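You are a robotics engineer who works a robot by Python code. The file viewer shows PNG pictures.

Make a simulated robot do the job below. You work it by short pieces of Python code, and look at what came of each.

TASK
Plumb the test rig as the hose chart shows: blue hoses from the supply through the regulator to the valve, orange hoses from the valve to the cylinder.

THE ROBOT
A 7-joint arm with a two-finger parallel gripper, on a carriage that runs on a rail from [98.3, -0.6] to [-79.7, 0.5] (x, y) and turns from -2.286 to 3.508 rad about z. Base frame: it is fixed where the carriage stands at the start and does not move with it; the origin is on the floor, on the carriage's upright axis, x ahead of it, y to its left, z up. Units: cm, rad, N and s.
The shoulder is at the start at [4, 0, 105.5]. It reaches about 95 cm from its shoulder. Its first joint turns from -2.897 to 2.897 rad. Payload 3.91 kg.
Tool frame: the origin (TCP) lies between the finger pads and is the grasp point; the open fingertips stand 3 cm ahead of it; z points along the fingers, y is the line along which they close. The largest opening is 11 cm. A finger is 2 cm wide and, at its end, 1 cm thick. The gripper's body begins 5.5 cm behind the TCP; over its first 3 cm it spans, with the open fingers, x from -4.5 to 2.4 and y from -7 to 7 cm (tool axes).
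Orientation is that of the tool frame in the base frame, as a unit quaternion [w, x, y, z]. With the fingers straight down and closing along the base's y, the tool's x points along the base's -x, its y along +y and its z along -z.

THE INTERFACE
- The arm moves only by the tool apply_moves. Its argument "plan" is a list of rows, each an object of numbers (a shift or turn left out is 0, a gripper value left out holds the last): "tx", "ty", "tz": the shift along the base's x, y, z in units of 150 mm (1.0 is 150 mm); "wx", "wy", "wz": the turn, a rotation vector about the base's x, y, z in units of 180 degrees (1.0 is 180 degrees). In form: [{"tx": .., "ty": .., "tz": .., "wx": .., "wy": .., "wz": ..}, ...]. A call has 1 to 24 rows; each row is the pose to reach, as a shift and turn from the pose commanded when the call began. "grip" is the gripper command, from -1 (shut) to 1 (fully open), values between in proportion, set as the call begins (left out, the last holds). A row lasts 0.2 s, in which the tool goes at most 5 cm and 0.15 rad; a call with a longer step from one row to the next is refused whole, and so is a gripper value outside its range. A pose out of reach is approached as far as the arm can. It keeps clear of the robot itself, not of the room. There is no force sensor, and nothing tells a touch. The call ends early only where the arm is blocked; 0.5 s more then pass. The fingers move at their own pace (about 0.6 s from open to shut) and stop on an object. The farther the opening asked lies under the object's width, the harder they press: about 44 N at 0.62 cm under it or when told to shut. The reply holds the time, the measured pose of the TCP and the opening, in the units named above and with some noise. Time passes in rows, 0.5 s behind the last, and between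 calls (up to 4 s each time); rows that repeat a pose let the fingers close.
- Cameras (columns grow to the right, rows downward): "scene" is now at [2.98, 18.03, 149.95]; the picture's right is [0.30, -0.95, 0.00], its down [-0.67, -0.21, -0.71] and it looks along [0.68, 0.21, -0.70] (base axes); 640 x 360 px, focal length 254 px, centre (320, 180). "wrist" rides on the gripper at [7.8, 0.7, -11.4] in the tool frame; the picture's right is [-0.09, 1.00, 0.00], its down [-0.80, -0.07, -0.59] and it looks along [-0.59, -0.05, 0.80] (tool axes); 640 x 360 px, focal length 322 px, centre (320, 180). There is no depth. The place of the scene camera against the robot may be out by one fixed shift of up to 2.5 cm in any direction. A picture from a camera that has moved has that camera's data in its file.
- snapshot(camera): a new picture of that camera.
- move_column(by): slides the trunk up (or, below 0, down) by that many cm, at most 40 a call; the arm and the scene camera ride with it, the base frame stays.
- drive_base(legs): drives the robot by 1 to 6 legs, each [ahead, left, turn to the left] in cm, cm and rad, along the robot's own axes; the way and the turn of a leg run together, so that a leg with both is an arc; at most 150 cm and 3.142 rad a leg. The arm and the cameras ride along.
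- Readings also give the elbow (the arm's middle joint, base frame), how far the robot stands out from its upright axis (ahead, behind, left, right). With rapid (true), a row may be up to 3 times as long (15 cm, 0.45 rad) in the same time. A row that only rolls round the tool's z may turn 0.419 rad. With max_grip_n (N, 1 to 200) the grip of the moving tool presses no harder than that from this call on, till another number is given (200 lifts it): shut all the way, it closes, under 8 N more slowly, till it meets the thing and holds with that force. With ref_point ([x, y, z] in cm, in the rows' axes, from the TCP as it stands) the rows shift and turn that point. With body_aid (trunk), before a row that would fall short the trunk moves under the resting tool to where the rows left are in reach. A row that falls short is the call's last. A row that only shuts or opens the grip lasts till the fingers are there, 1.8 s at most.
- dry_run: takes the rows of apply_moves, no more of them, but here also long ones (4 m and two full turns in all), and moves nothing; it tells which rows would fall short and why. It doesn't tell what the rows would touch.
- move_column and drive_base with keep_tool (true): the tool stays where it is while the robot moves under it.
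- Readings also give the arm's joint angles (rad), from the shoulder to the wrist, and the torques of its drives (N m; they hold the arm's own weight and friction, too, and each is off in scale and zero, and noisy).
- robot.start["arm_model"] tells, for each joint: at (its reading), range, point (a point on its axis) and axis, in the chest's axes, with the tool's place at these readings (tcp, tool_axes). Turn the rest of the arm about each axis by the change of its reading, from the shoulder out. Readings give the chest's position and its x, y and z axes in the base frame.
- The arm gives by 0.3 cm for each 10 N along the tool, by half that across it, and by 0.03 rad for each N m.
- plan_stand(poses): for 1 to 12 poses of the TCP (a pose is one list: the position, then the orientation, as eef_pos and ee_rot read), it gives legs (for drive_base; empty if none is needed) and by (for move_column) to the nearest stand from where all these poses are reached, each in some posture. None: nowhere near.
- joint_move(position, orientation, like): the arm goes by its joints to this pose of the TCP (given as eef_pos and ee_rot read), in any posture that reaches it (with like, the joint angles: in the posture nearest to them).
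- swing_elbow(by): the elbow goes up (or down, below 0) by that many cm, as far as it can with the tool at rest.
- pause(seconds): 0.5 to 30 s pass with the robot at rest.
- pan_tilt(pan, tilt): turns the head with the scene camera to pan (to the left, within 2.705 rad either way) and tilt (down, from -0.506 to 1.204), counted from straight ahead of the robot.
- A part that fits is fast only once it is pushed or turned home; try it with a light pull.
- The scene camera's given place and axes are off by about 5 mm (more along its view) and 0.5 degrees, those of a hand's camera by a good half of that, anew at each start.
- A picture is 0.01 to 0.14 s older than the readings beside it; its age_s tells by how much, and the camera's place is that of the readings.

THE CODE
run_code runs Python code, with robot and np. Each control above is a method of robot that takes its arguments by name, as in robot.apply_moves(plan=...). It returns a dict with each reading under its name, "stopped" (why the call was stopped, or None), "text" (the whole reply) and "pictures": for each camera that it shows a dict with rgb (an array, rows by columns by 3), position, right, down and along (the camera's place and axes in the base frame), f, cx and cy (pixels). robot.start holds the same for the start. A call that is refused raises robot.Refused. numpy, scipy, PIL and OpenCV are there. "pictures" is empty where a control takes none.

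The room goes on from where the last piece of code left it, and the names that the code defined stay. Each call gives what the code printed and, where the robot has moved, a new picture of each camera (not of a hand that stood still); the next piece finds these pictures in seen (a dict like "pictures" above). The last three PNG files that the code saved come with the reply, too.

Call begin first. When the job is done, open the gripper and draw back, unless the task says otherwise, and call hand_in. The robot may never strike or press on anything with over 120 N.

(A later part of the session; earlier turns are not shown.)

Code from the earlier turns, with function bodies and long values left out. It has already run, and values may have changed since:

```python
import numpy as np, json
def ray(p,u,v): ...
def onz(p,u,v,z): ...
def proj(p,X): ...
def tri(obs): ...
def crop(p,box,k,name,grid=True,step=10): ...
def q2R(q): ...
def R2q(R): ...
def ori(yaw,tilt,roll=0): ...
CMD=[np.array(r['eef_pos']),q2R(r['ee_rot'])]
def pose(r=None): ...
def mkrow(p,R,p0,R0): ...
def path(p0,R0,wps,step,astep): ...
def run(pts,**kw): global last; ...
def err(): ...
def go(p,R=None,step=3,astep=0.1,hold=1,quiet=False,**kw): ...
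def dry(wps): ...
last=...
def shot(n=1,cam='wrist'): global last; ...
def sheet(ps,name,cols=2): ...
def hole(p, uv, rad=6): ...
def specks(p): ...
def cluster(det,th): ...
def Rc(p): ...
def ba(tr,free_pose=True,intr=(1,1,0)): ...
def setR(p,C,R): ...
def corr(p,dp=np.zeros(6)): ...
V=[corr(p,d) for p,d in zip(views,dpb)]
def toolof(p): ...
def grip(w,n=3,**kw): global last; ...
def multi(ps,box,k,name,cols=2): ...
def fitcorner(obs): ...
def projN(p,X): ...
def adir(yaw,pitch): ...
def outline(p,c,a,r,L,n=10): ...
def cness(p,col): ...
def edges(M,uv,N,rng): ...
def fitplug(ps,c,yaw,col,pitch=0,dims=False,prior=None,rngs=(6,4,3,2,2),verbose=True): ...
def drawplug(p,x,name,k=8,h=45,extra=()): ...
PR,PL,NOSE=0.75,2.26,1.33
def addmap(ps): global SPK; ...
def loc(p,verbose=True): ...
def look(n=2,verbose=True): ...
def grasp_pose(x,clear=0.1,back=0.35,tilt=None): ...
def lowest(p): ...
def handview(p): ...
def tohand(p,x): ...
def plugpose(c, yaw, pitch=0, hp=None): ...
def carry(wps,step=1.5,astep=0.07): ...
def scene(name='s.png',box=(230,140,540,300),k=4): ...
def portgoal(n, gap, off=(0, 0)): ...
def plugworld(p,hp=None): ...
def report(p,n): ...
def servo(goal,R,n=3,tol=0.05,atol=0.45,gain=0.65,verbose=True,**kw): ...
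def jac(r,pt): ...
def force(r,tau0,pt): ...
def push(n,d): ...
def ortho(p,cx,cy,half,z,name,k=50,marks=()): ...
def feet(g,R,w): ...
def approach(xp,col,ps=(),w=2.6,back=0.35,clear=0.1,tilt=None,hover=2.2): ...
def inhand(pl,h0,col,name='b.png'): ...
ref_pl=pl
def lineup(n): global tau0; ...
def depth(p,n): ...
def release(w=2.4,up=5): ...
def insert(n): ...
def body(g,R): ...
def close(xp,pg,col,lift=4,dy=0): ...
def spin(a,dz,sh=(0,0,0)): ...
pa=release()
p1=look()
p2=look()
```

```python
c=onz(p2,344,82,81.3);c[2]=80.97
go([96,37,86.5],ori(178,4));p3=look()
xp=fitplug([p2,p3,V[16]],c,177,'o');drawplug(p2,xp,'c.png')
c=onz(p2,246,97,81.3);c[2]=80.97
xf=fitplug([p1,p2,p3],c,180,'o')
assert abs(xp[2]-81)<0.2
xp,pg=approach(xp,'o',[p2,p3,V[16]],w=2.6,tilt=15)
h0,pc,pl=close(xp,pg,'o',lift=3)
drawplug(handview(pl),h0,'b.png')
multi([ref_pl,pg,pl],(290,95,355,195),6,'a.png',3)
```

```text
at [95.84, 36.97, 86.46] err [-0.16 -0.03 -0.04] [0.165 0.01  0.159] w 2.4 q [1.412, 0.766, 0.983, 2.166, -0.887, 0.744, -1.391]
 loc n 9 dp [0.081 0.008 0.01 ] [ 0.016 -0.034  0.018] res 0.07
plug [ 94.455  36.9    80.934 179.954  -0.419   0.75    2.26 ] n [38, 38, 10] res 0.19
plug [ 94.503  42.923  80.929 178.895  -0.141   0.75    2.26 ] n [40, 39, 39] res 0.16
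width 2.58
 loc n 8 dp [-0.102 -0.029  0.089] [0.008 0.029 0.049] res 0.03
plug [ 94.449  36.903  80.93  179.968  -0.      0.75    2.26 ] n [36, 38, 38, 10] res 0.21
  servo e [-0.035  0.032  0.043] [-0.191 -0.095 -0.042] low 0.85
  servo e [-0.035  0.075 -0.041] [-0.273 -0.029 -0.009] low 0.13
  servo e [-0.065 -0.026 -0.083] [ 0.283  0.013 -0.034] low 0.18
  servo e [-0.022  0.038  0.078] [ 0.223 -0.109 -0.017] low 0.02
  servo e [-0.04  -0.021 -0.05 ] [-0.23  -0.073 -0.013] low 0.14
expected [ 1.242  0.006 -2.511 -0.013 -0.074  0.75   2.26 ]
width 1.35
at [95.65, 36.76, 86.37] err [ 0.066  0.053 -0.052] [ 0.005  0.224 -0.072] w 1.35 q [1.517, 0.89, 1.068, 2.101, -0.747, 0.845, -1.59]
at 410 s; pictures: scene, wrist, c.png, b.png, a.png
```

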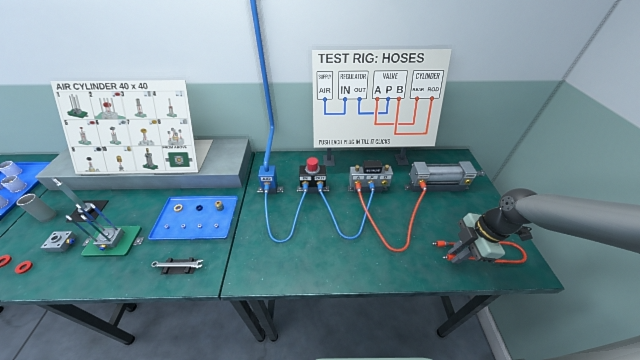

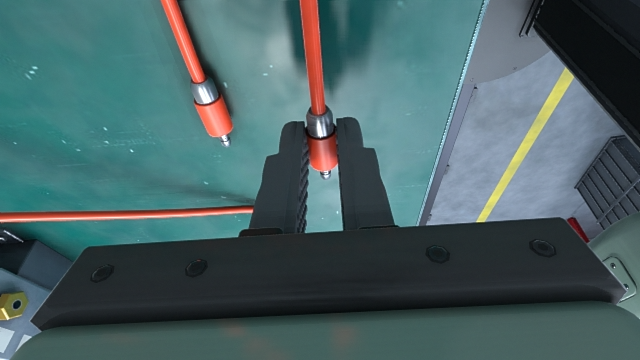

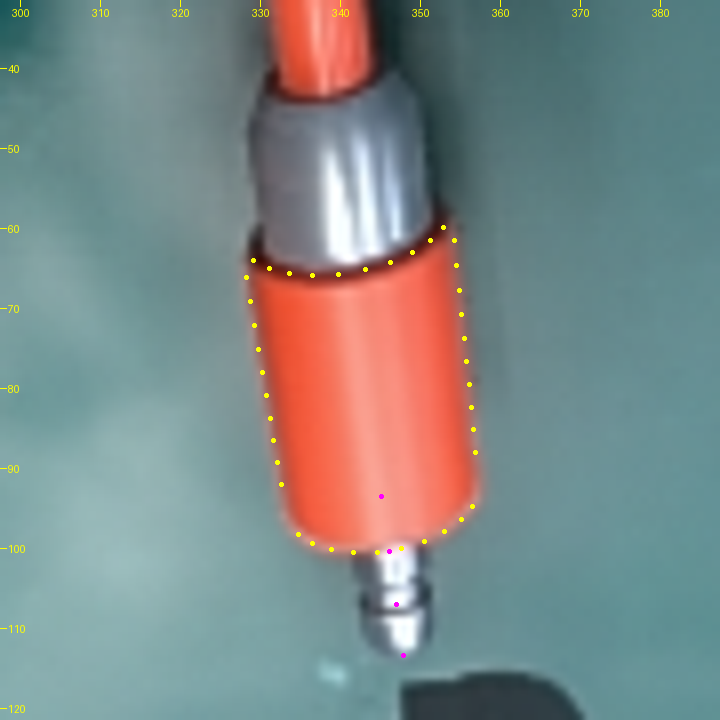

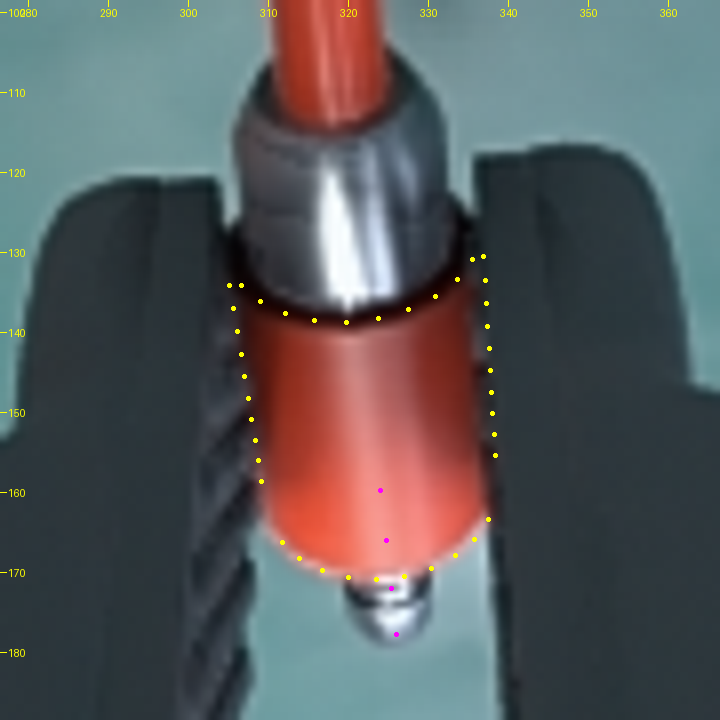

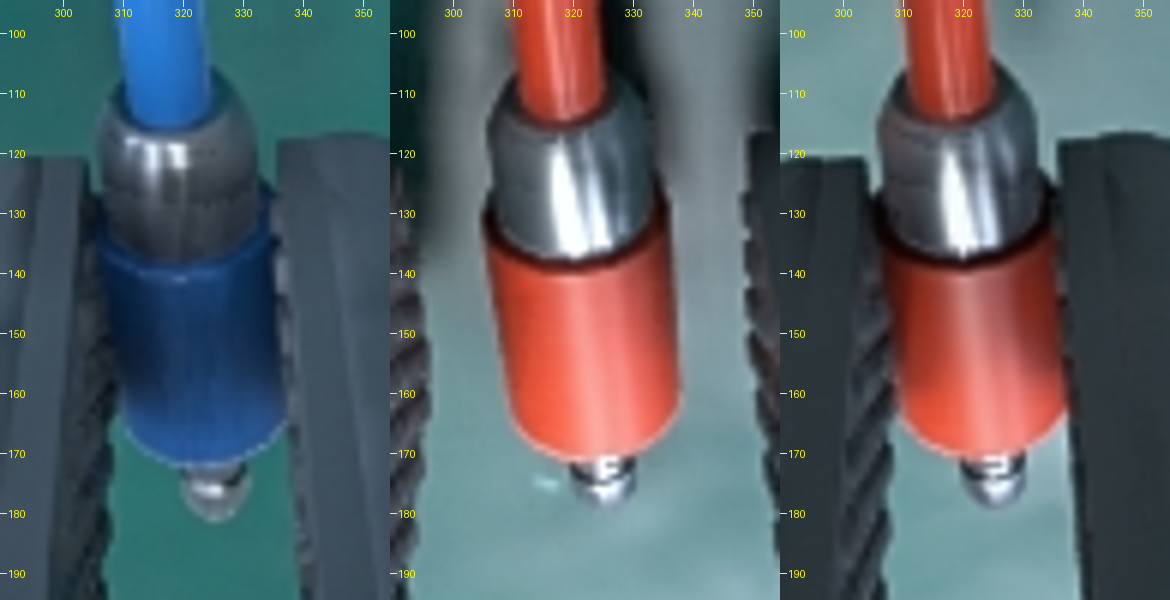

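```python
HP=np.array([1.22,-0.02,-2.50,-0.2,0.3])
carry([([101,39,83.5],180,0)],step=1)
sp=scene('a.png',(340,150,600,310),4)
carry([([99,44,87.5],155,-8),([95,49.5,90],128,-12)],step=1,astep=0.05)
sp=scene('b.png',(340,150,600,310),4)
```

```text
[102.09, 39.18, 86.07] [-0.117  0.196  0.064] [ 0.129  0.119 -0.101] 1.35 [1.501, 0.981, 1.04, 1.895, -0.756, 0.965, -1.705]
[95.36, 48.98, 92.77] [-0.034  0.009  0.067] [0.296 0.319 0.318] 1.35 [1.084, 0.696, 0.845, 1.843, -0.613, 0.866, -0.648]
at 418 s; pictures: scene, wrist, a.png, b.png
```

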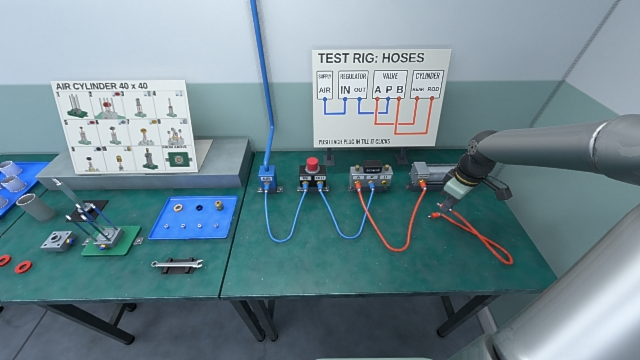

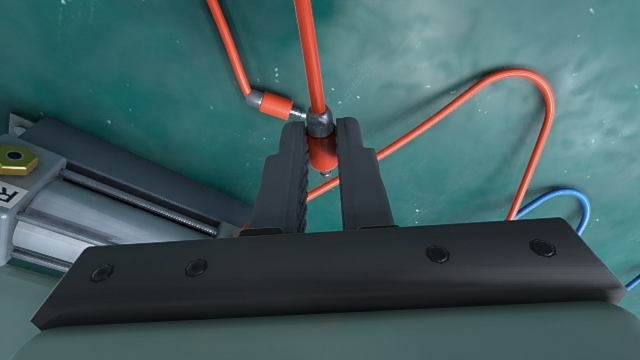

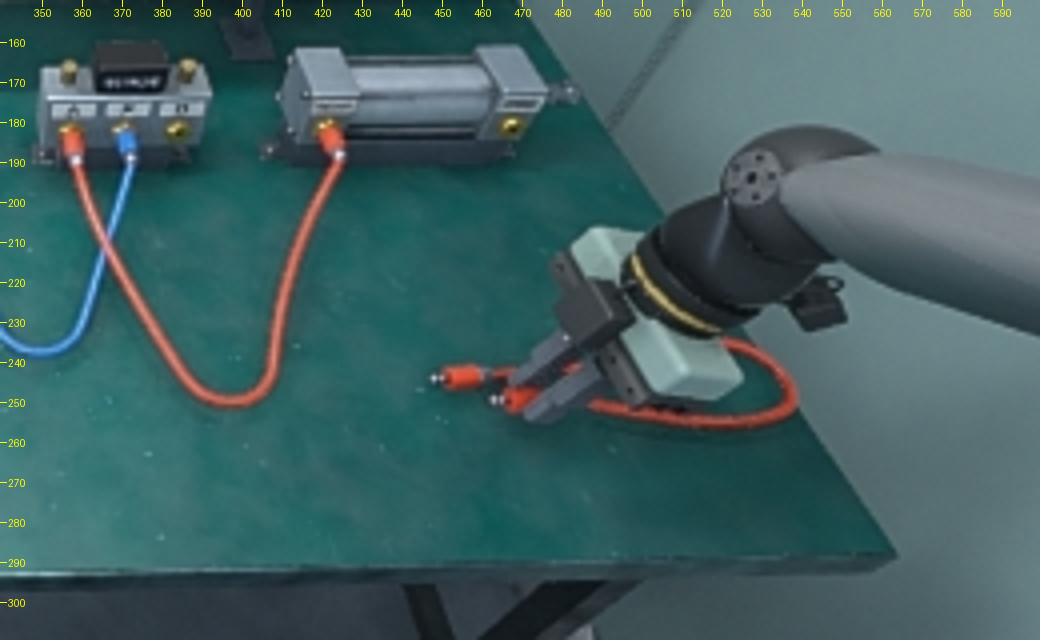

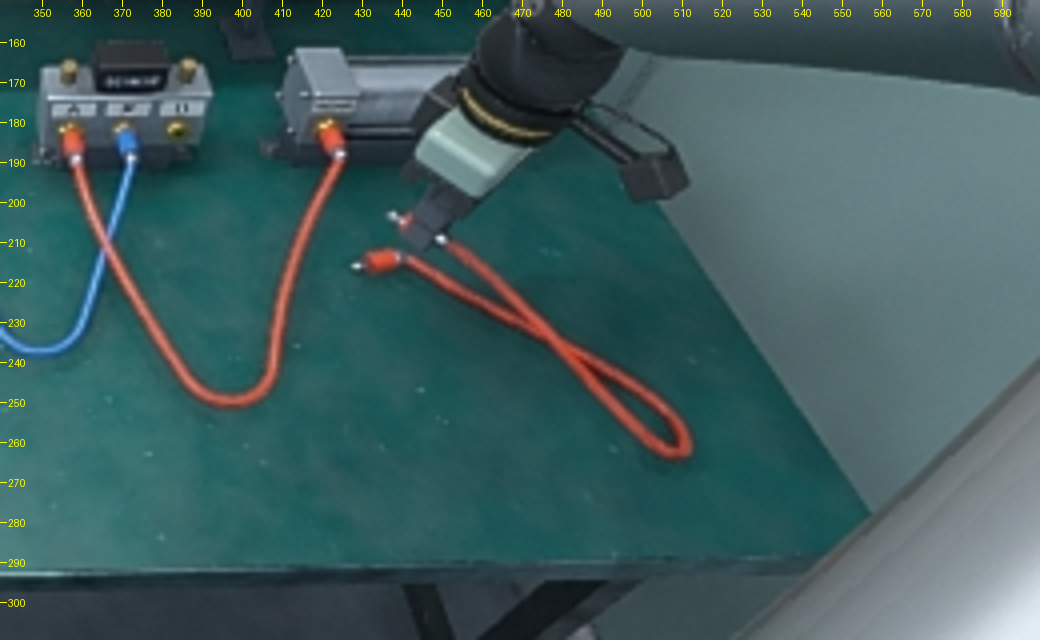

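```python
carry([([104,45,90],125,-12)],step=0.8,astep=0.05)
sp=scene('a.png',(340,150,600,310),4)
p=look(1)
```

```text
[104.45, 44.52, 92.72] [0.085 0.069 0.017] [-0.107 -0.086  0.137] 1.35 [1.258, 0.717, 0.831, 1.799, -0.614, 0.895, -0.799]
 loc n 20 dp [ 0.011 -0.049  0.038] [-0.024  0.024  0.003] res 0.06
at 423 s; pictures: scene, wrist, a.png
```

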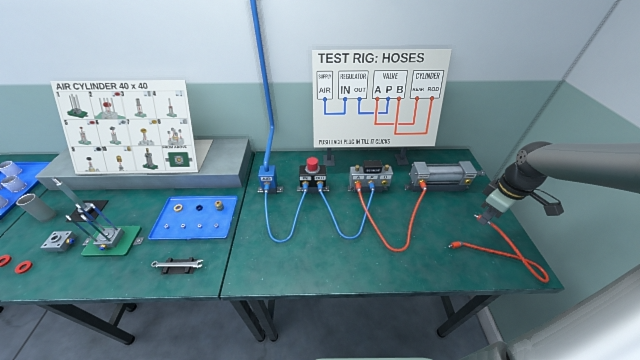

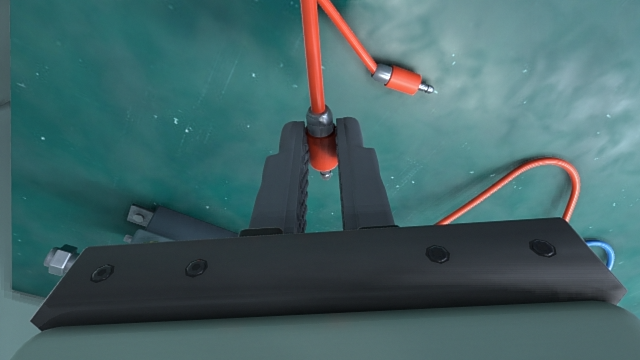

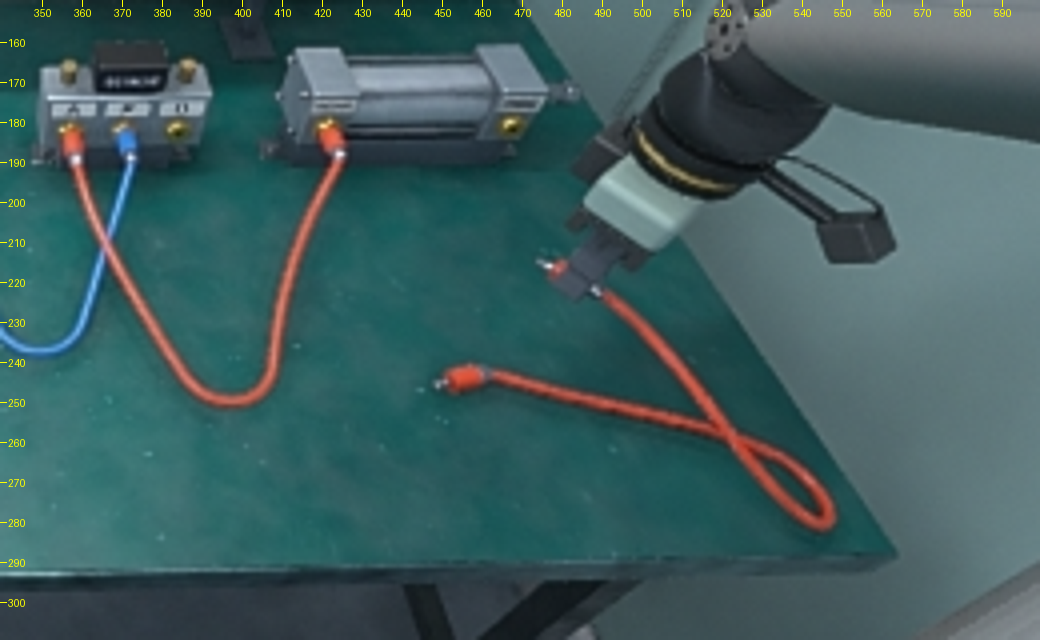

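```python
carry([([98,40,86],160,-4),([95,38,83],175,0),([95,38,81.9],175,0)],step=1,astep=0.05)
g,R=plugpose([95,38,81.05],175,pitch=0)
go(g+[0,0,0.4],R,step=0.5);p=servo(g,R,n=2,tol=0.1)
sp=scene('a.png',(340,150,600,310),4)
```

```text
[96.13, 37.99, 84.31] [-0.071  0.111 -0.096] [-0.243  0.03   0.209] 1.35 [1.463, 0.92, 1.005, 2.07, -0.77, 0.803, -1.51]
at [96.1, 37.98, 83.97] err [-0.101  0.101  0.014] [-0.243  0.03   0.209] w 1.35 q [1.456, 0.925, 0.995, 2.07, -0.778, 0.794, -1.506]
  servo e [-0.033 -0.171 -0.425] [ 0.24   0.004 -0.159] low 0.69
  servo e [-0.067 -0.084 -0.158] [-0.185 -0.028 -0.224] low 0.42
  servo e [-0.044 -0.015 -0.1  ] [-0.182  0.075 -0.126] low 0.36
at 431 s; pictures: scene, wrist, a.png
```

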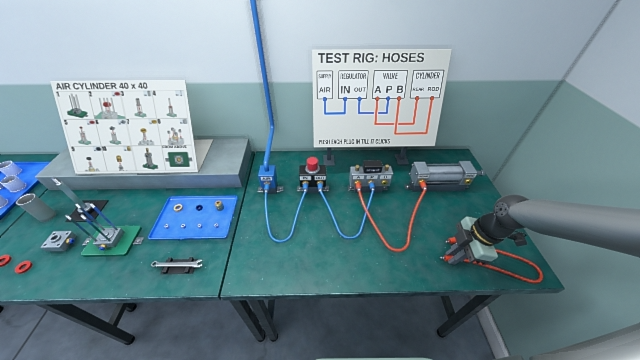

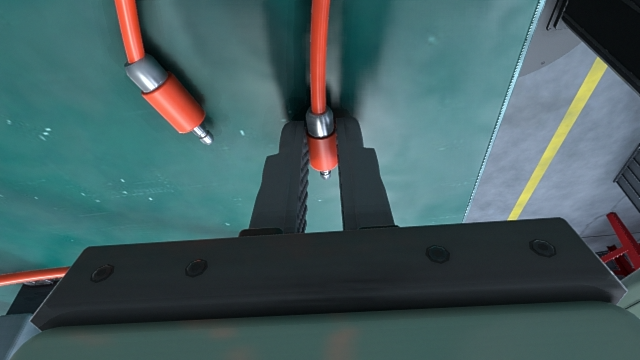

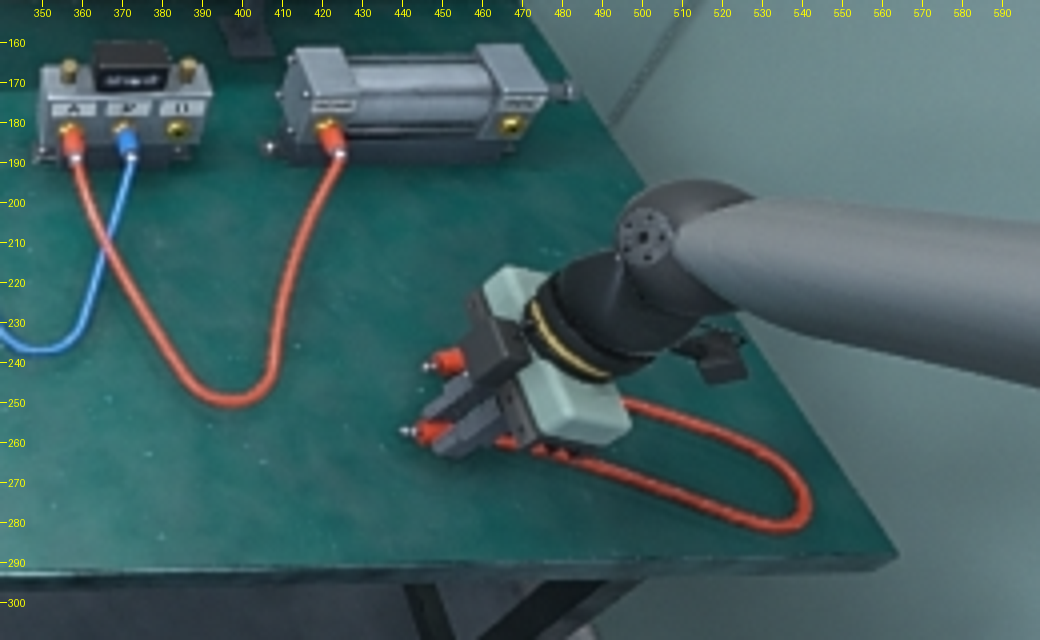

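```python
go(CMD[0]-[0,0,0.15],step=0.3,quiet=True)
grip(2.0,4);grip(2.8,3)
go(CMD[0]+[1,0,4],step=1.2);p0=look()
go([100,44.5,87],ori(192,8));p1=look()
c=onz(p0,178,103,81.2)
sheet([p0,p1],'a.png')
```

```text
width 2.01
width 2.81
at [97.14, 37.83, 87.63] err [0.004 0.116 0.203] [0.287 0.016 0.175] w 2.81 q [1.518, 0.874, 1.066, 2.058, -0.71, 0.859, -1.562]
 loc n 9 dp [ 0.02   0.001 -0.159] [-0.032 -0.023  0.009] res 0.04
at [100.02, 44.58, 86.95] err [ 0.02  0.08 -0.05] [-0.196  0.052  0.097] w 2.81 q [1.325, 0.969, 1.033, 1.824, -0.845, 1.007, -1.735]
 loc n 8 dp [0.019 0.02  0.003] [ 0.    -0.01  -0.009] res 0.04
at 437 s; pictures: scene, wrist, a.png
```

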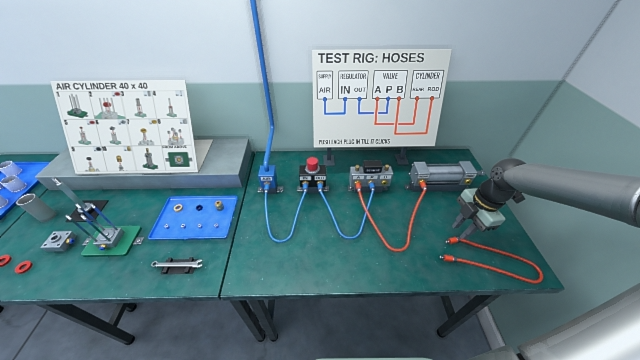

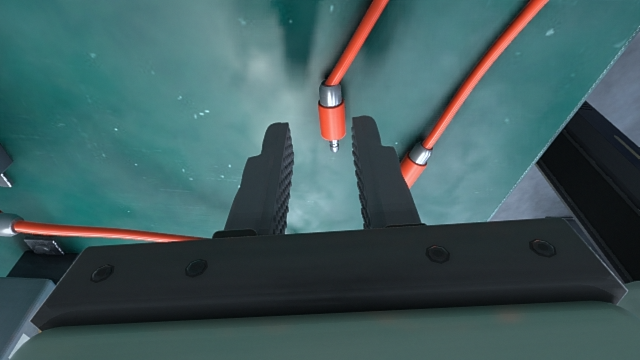

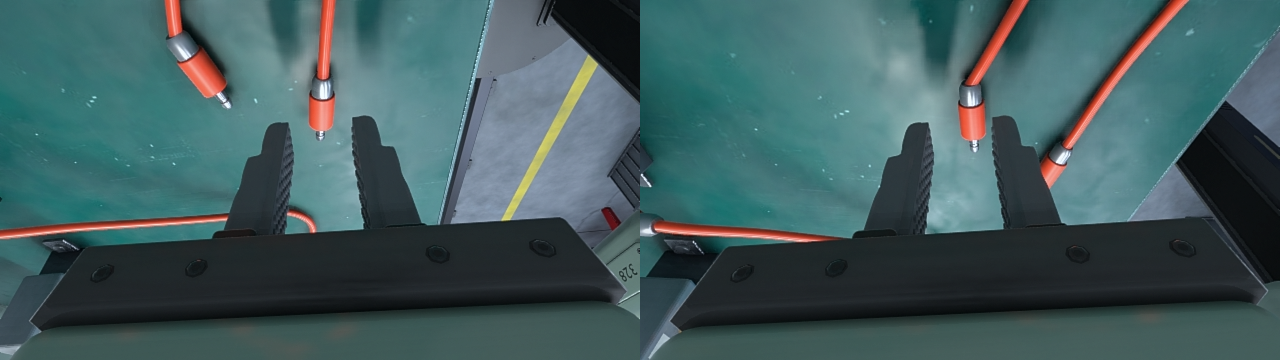

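```python
c=tri([(p0,203,75),(p1,333,122)])[0];print(c);c[2]=80.97
xp=fitplug([p0,p1],c,194,'o')
assert abs(xp[2]-81)<0.2
xp,pg=approach(xp,'o',[p0,p1],w=2.6,tilt=15,clear=0.13)
h0,pc,pl=close(xp,pg,'o',lift=2.5)
HP=np.r_[h0[0],-0.02,h0[2],-0.2,h0[4]]
carry([([100,50,84],150,0),([101,54,83],120,0),([101,54,82],125,0)],step=1,astep=0.06)
sp=scene('a.png',(340,150,600,310),4)
```

```text
[98.49  43.799 81.276]
plug [ 98.595  43.894  80.988 191.773  -0.434   0.75    2.26 ] n [37, 38] res 0.25
width 2.64
 loc n 8 dp [0.038 0.04  0.069] [-0.001  0.016 -0.029] res 0.06
plug [ 98.598  43.892  80.977 192.095  -0.171   0.75    2.26 ] n [36, 37, 38] res 0.28
  servo e [ 0.027 -0.019 -0.006] [-0.109  0.06   0.11 ] low 0.93
  servo e [ 0.038  0.004 -0.034] [-0.182  0.056  0.121] low 0.16
expected [ 1.171 -0.011 -2.474  0.122 -0.079  0.75   2.26 ]
width 1.33
at [99.74, 44.0, 85.88] err [ 0.067  0.107 -0.065] [ 0.159 -0.19   0.392] w 1.33 q [1.356, 1.038, 1.054, 1.785, -0.777, 1.061, -1.819]
[101.7, 53.15, 84.38] [ 0.039  0.121 -0.092] [ 0.047 -0.101  0.156] 1.34 [1.119, 0.953, 0.771, 1.67, -0.588, 0.679, -0.806]
at 452 s; pictures: scene, wrist, a.png
```

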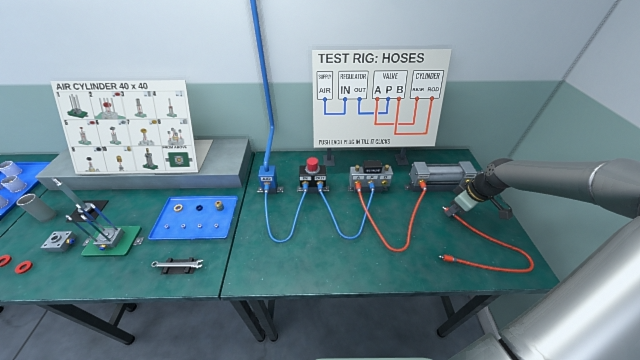

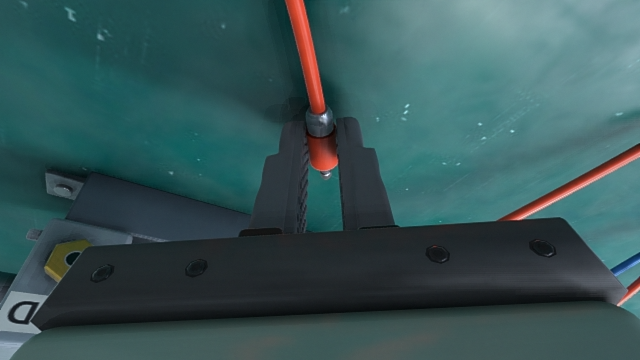

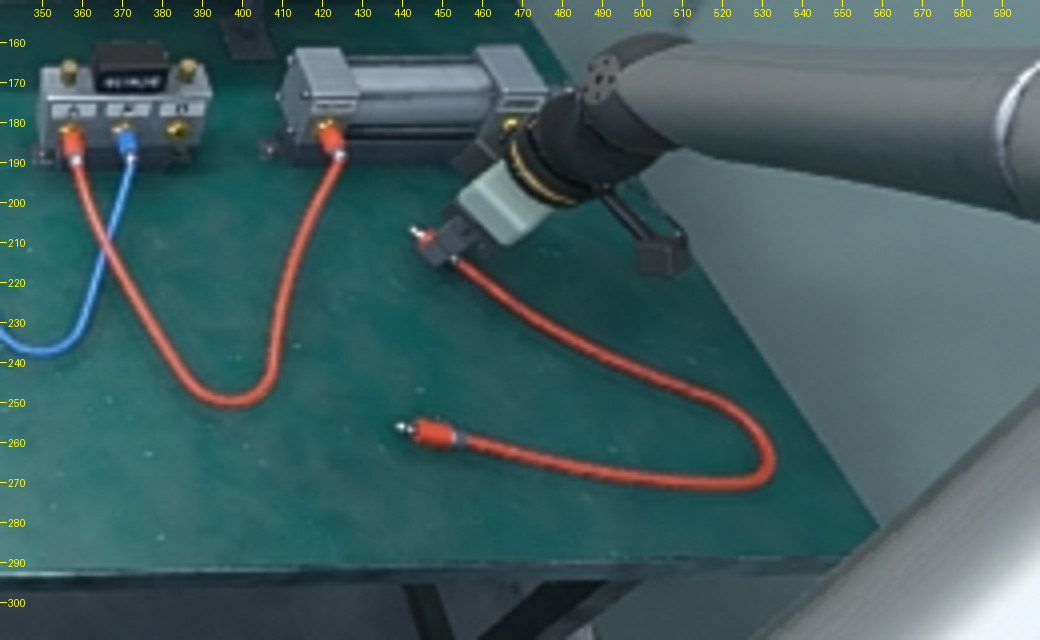

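```python
carry([([103,55,86.2],115,0),([109.6,58.5,86.2],90,0)],step=1,astep=0.06)
sp=scene('a.png',(340,150,600,310),4)
pl2=look(3)
drawplug(handview(pl2),np.r_[HP,PR,PL],'b.png')
print(last['elbow'])
```

```text
[109.54, 57.49, 88.64] [-0.044  0.165 -0.032] [-0.205  0.038  0.132] 1.34 [1.0, 0.922, 0.613, 1.426, -0.48, 0.733, -0.342]
 loc n 11 dp [ 0.01   0.008 -0.003] [ 0.001  0.04  -0.01 ] res 0.06
[99.04, 21.95, 125.84]
at 456 s; pictures: scene, wrist, a.png, b.png
```

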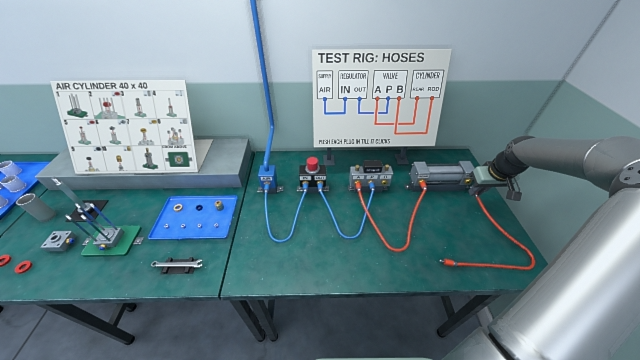

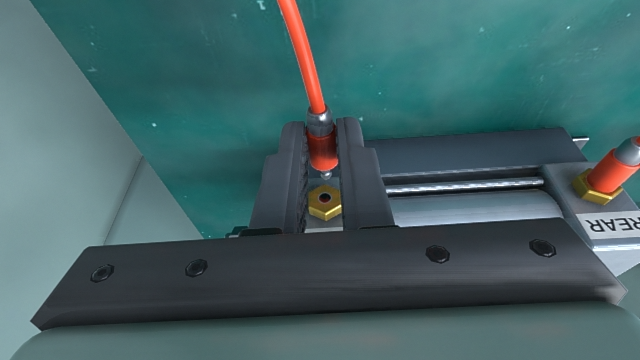

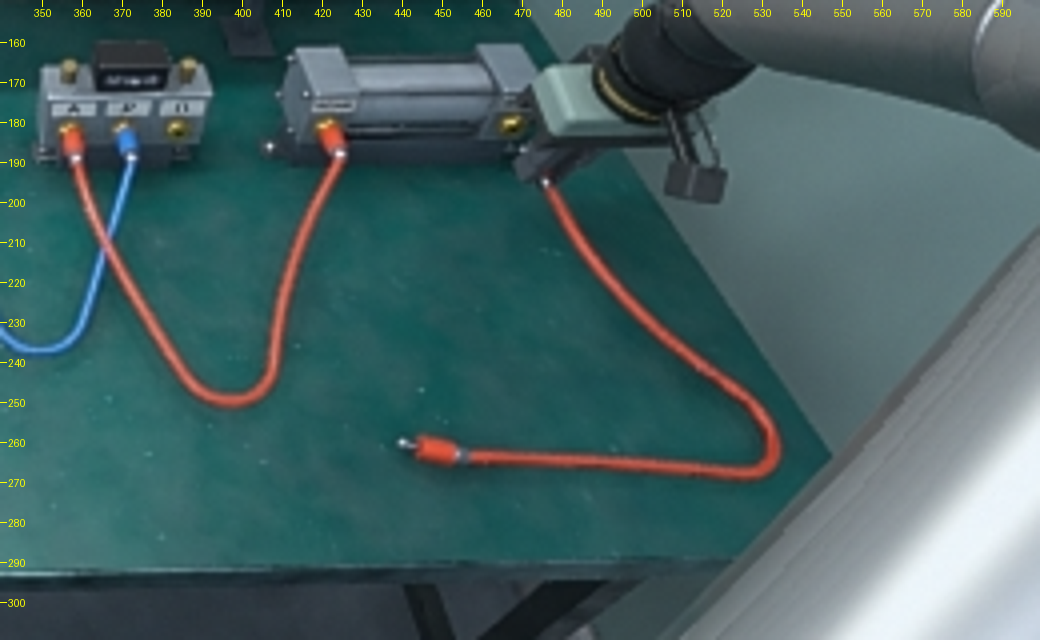

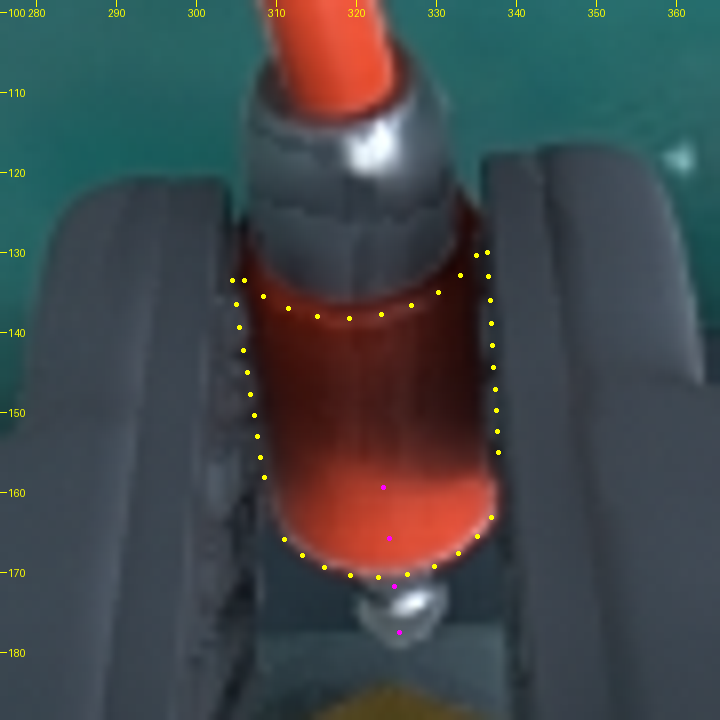

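```python
HP=np.array([1.17,-0.015,-2.505,0.2,0.8])
p=lineup('ROD')
```

```text
servo e [ 0.006 -0.039 -0.026] [ 0.094 -0.003 -0.247] low 5.52
  servo e [-0.059 -0.145  0.012] [ 0.142  0.035 -0.245] low 5.48
  servo e [ 0.037 -0.038  0.013] [ 0.087  0.022 -0.239] low 5.48
ROD tip lateral -0.051 vertical -0.019 depth -0.266 yaw 89.84 pitch -0.09 | cmd-meas [-0.002 -0.133  0.021]
at 459 s; pictures: scene, wrist, a.png
```

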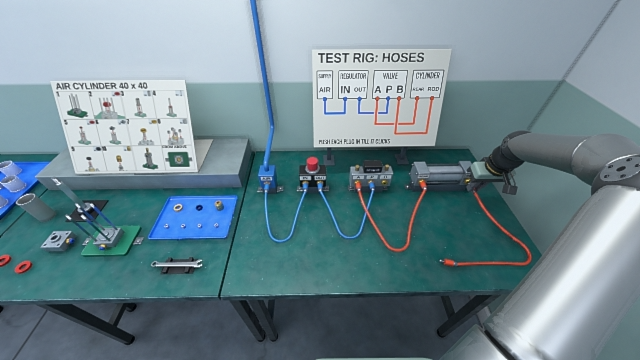

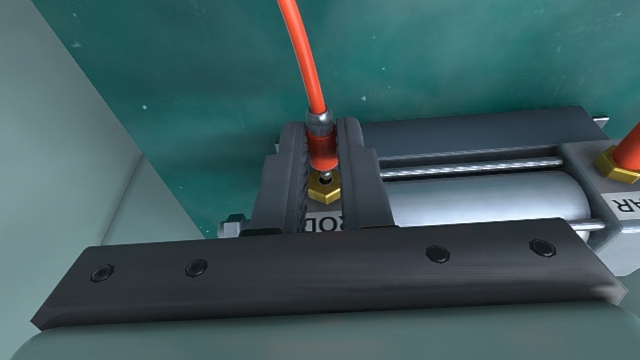

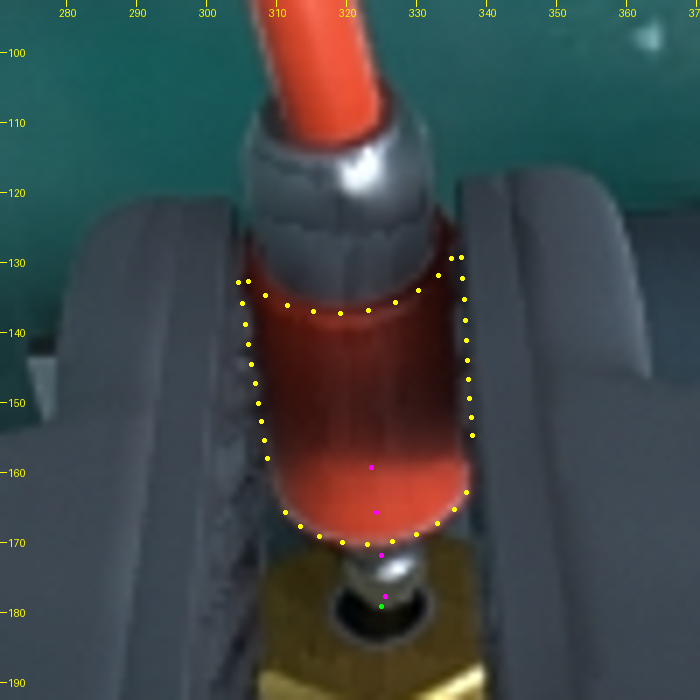

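```python
print(insert('ROD'))
```

```text
ROD tip lateral -0.084 vertical -0.026 depth 0.151 yaw 89.86 pitch -0.09 | cmd-meas [ 0.03  -0.049  0.028]
    F [ 0.2 -0.2  0.3] w 1.34
ROD tip lateral 0.019 vertical -0.005 depth 0.399 yaw 89.69 pitch -0.32 | cmd-meas [-0.06   0.093 -0.008]
    F [-1.6  3.5 -0.9] w 1.34
ROD tip lateral 0.010 vertical -0.019 depth 0.713 yaw 89.69 pitch -0.31 | cmd-meas [-0.05   0.079  0.007]
    F [-1.5  3.2 -0.8] w 1.34
ROD tip lateral 0.014 vertical -0.012 depth 0.841 yaw 89.77 pitch -0.54 | cmd-meas [-0.06   0.241 -0.014]
    F [ 0.1  8.7 -2.4] w 1.34
ROD tip lateral 0.001 vertical -0.031 depth 0.967 yaw 89.71 pitch -1.03 | cmd-meas [-0.041  0.393 -0.025]
    F [ 1.1 13.1 -1.2] w 1.34
ROD tip lateral 0.003 vertical -0.029 depth 1.274 yaw 89.72 pitch -0.82 | cmd-meas [-0.043  0.395 -0.014]
    F [ 0.4 10.9 -1.6] w 1.34
ROD tip lateral 0.008 vertical -0.010 depth 1.384 yaw 89.82 pitch -1.09 | cmd-meas [-0.06   0.574 -0.05 ]
    F [ 2.5 18.7 -4.3] w 1.34
ROD tip lateral 0.006 vertical -0.004 depth 1.383 yaw 89.67 pitch 0.30 | cmd-meas [-0.043 -0.398  0.031]
    F [-4.  -9.9  4.8] w 1.34
pull: depth change -0.0008373765006717271
True
at 470 s; pictures: scene, wrist, b.png
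```

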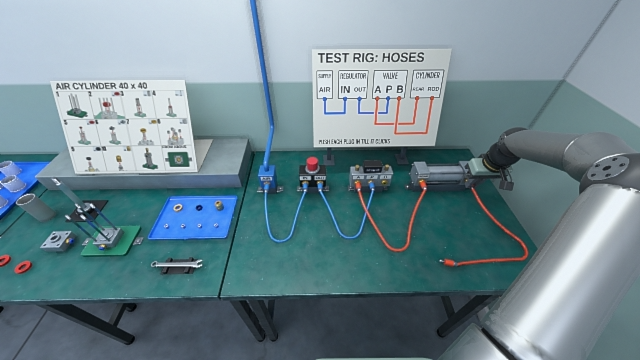

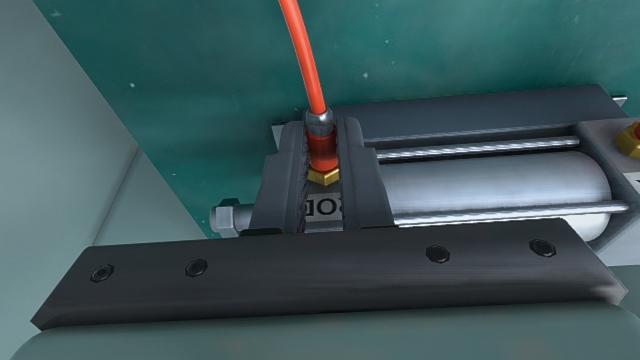

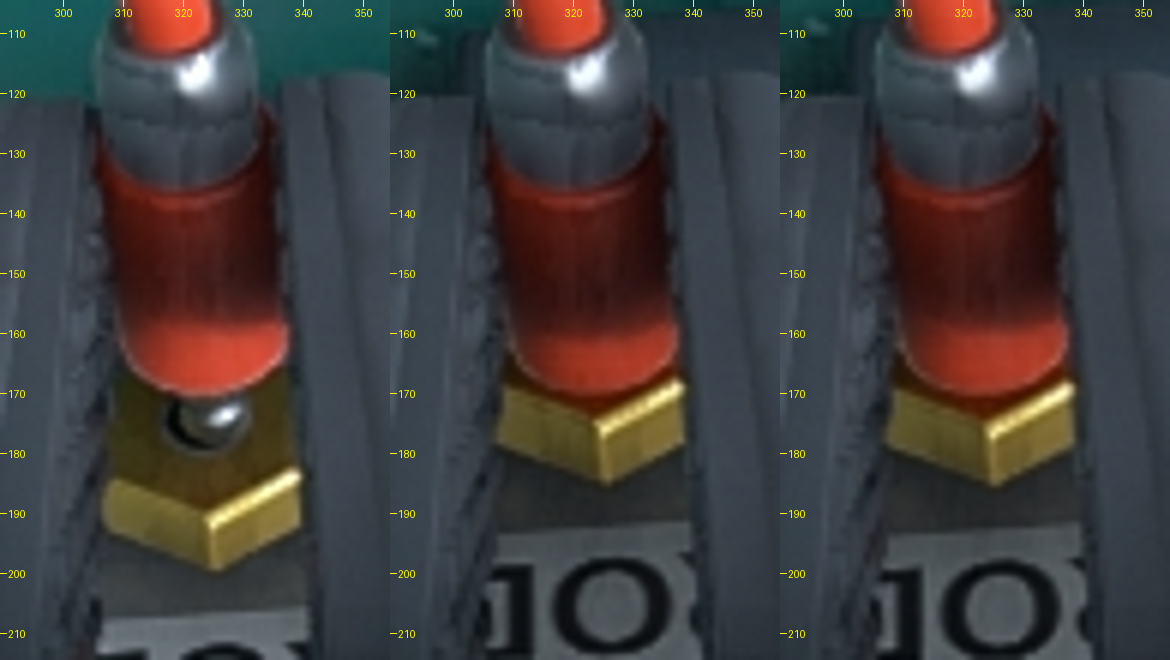

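```python
pa=release()
go([100,46,94],ori(125,10))
go([96,36,89],ori(150,5));p1=look()
go([96.5,37,87],ori(172,10));p2=look()
sheet([pa,p1,p2],'a.png')
```

```text
width 2.43
at [109.47, 59.5, 93.73] err [-0.112  0.018 -0.058] [ 0.123 -0.203  0.266] w 2.43 q [0.969, 0.89, 0.639, 1.326, -0.459, 0.859, -0.325]
 loc n 3 dp [ 0.01  -0.143 -0.078] [-0.054  0.001 -0.007] res 0.05
at [99.7, 46.0, 93.91] err [-0.3   0.   -0.09] [-0.087 -0.127  0.116] w 2.43 q [1.276, 0.665, 0.881, 1.883, -0.49, 0.782, -0.817]
at [95.71, 36.1, 89.13] err [-0.29  0.1   0.13] [ 0.043 -0.146 -0.052] w 2.43 q [1.41, 0.607, 0.923, 2.21, -0.67, 0.653, -1.086]
 loc n 10 dp [ 0.054 -0.109  0.144] [ 0.048 -0.03   0.045] res 0.08
at [96.46, 37.09, 86.97] err [-0.04  0.09 -0.03] [-0.306  0.026  0.544] w 2.43 q [1.454, 0.785, 0.988, 2.122, -0.731, 0.763, -1.463]
 loc n 9 dp [0.02  0.191 0.006] [ 0.002  0.008 -0.077] res 0.03
at 479 s; pictures: scene, wrist, a.png
```

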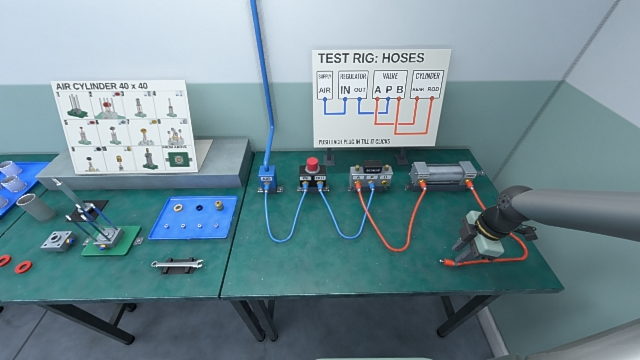

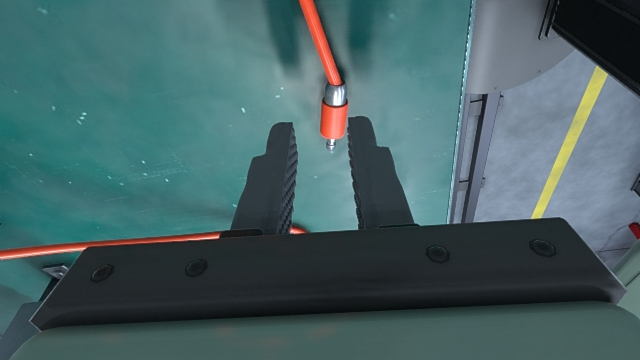

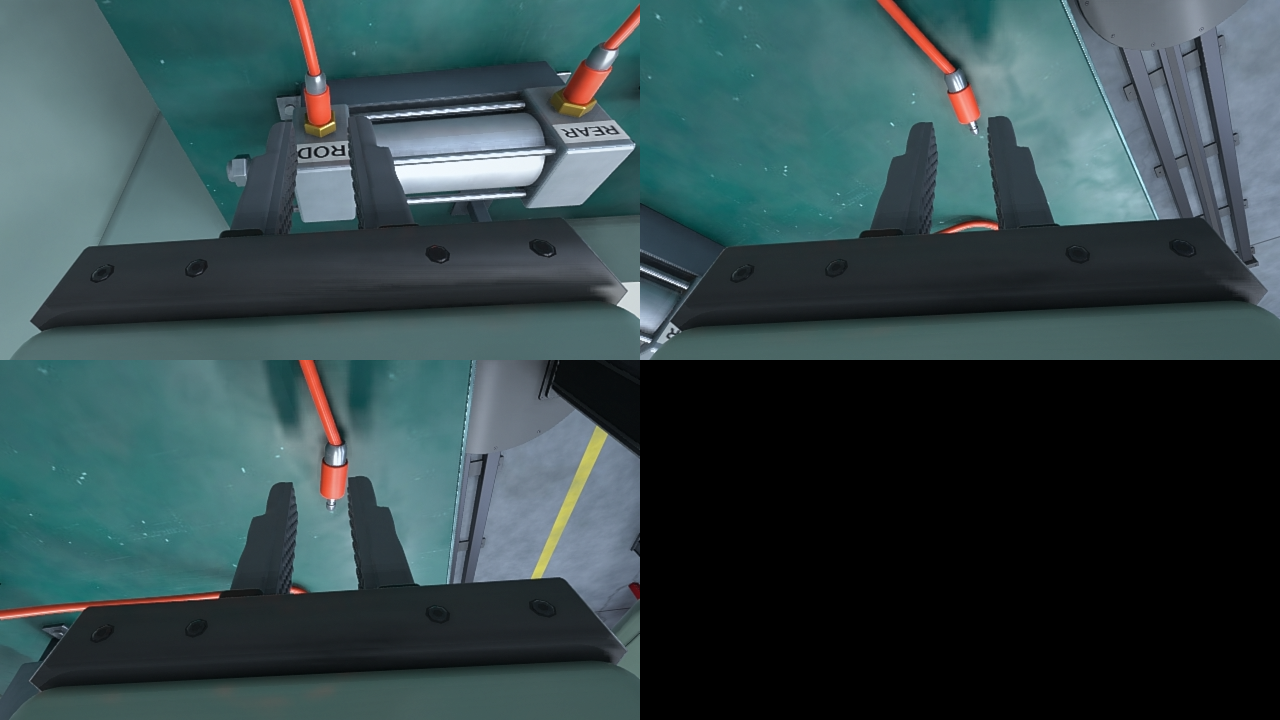

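```python
c=tri([(p1,323,106),(p2,334,121)])[0];print(c);c[2]=80.97
xp=fitplug([p1,p2],c,165,'o')
assert abs(xp[2]-81)<0.2
xp,pg=approach(xp,'o',[p1,p2],w=2.6,tilt=15,clear=0.12)
h0,pc,pl=close(xp,pg,'o',lift=6)
drawplug(handview(pl),h0,'b.png')
multi([ref_pl,pg,pl],(290,95,355,195),6,'a.png',3)
```

```text
[94.665 36.759 81.61 ]
plug [ 94.594  36.773  80.963 164.671   0.083   0.75    2.26 ] n [38, 37] res 0.17
width 2.62
 loc n 8 dp [-0.085  0.104  0.055] [-0.01   0.046 -0.023] res 0.04
plug [ 94.566  36.78   80.916 164.905   0.447   0.75    2.26 ] n [36, 38, 37] res 0.21
  servo e [-0.054  0.018 -0.023] [-0.091  0.232  0.138] low 0.94
  servo e [-0.011 -0.013 -0.122] [-0.072  0.209  0.098] low 0.24
  servo e [-0.012 -0.008 -0.125] [-0.066  0.212  0.093] low 0.24
  servo e [ 0.046 -0.003  0.054] [-0.132 -0.317 -0.437] low 0.06
  servo e [-0.059 -0.002 -0.019] [0.174 0.06  0.048] low 0.14
expected [ 1.266 -0.013 -2.51   0.049  0.55   0.75   2.26 ]
width 1.34
at [95.6, 36.2, 89.42] err [-0.121  0.016  0.076] [-0.039 -0.07   0.03 ] w 1.34 q [1.564, 0.766, 1.077, 2.147, -0.611, 0.777, -1.443]
at 493 s; pictures: scene, wrist, b.png, a.png
```

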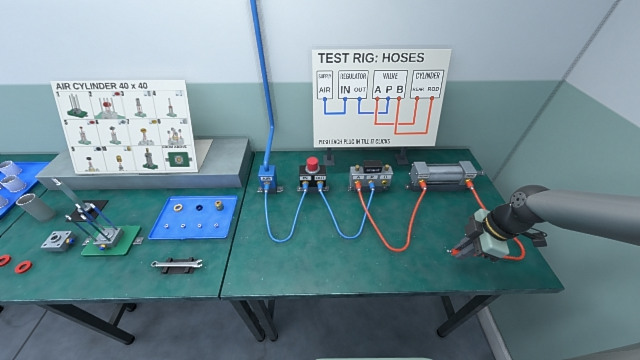

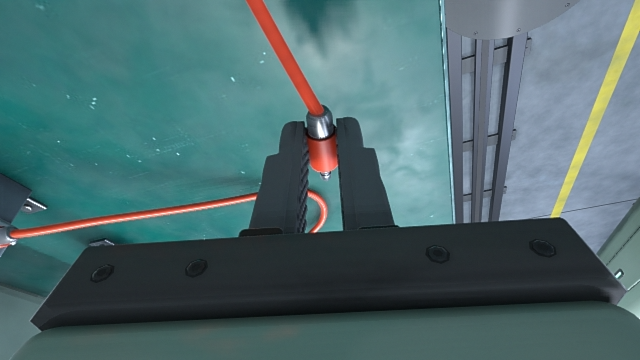

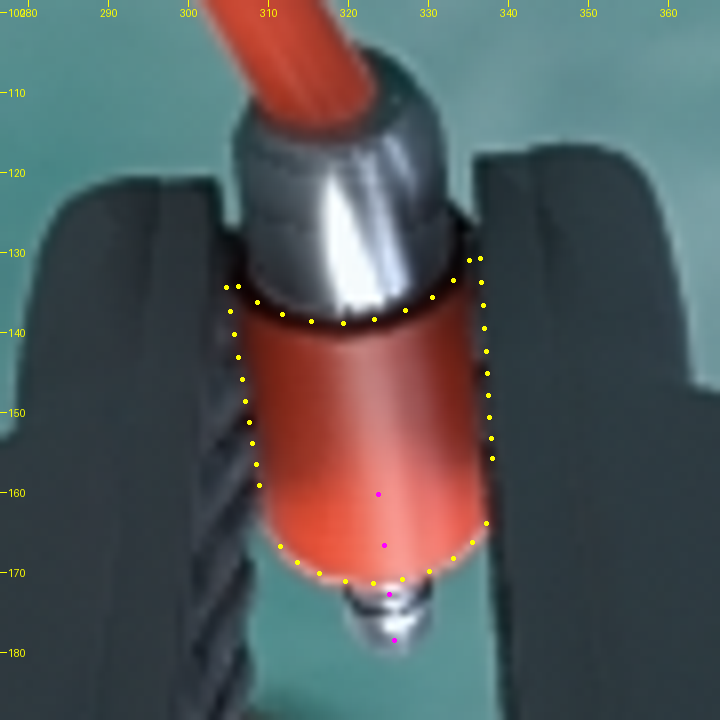

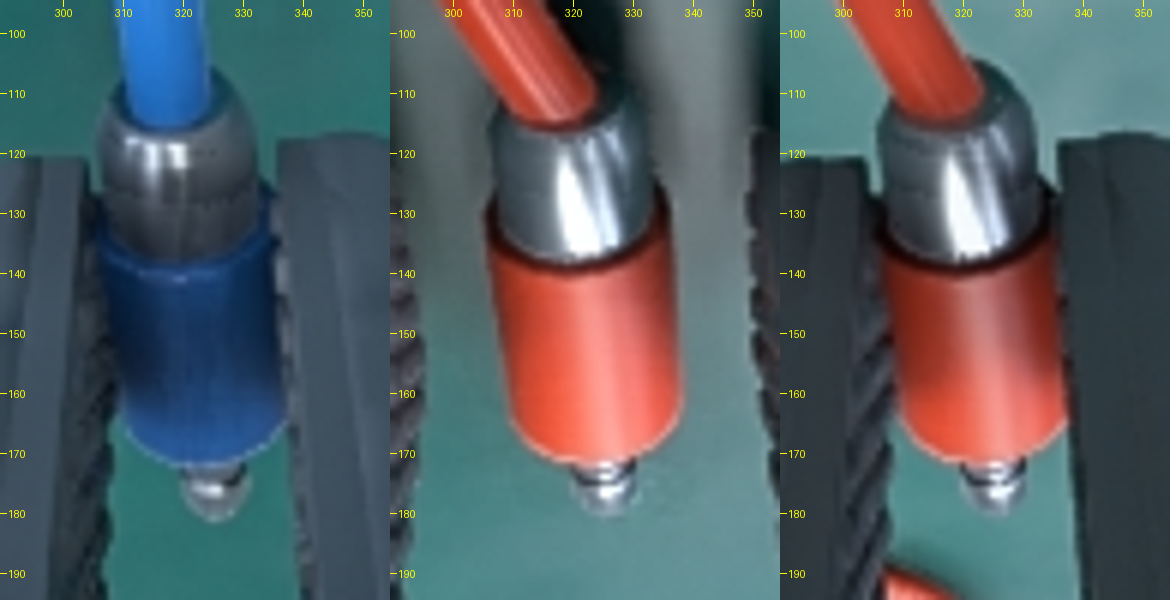

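```python
HP=np.array([1.25,-0.02,-2.485,-0.2,0.8])
carry([([91,45,90],145,-4),([84,53,90],115,-2),([80.8,57.5,88],92,0),([80.8,58.8,86.4],89.6,0)],step=1,astep=0.06)
sp=scene('b.png',(300,150,560,300),4)
p=lineup('B')
```

```text
[80.76, 57.79, 88.92] [-0.016  0.205  0.018] [-0.151 -0.123  0.512] 1.34 [0.485, 0.646, 0.45, 1.876, -0.513, 0.473, 0.262]
  servo e [ 0.006 -0.053 -0.02 ] [ 0.123  0.189 -0.453] low 5.48
  servo e [ 0.008 -0.05  -0.019] [0.124 0.189 0.032] low 5.48
  servo e [ 0.054 -0.005 -0.022] [0.091 0.219 0.035] low 5.48
B tip lateral -0.043 vertical 0.016 depth -0.299 yaw 89.57 pitch -0.09 | cmd-meas [ 0.058 -0.04  -0.035]
at 503 s; pictures: scene, wrist, b.png, a.png
```

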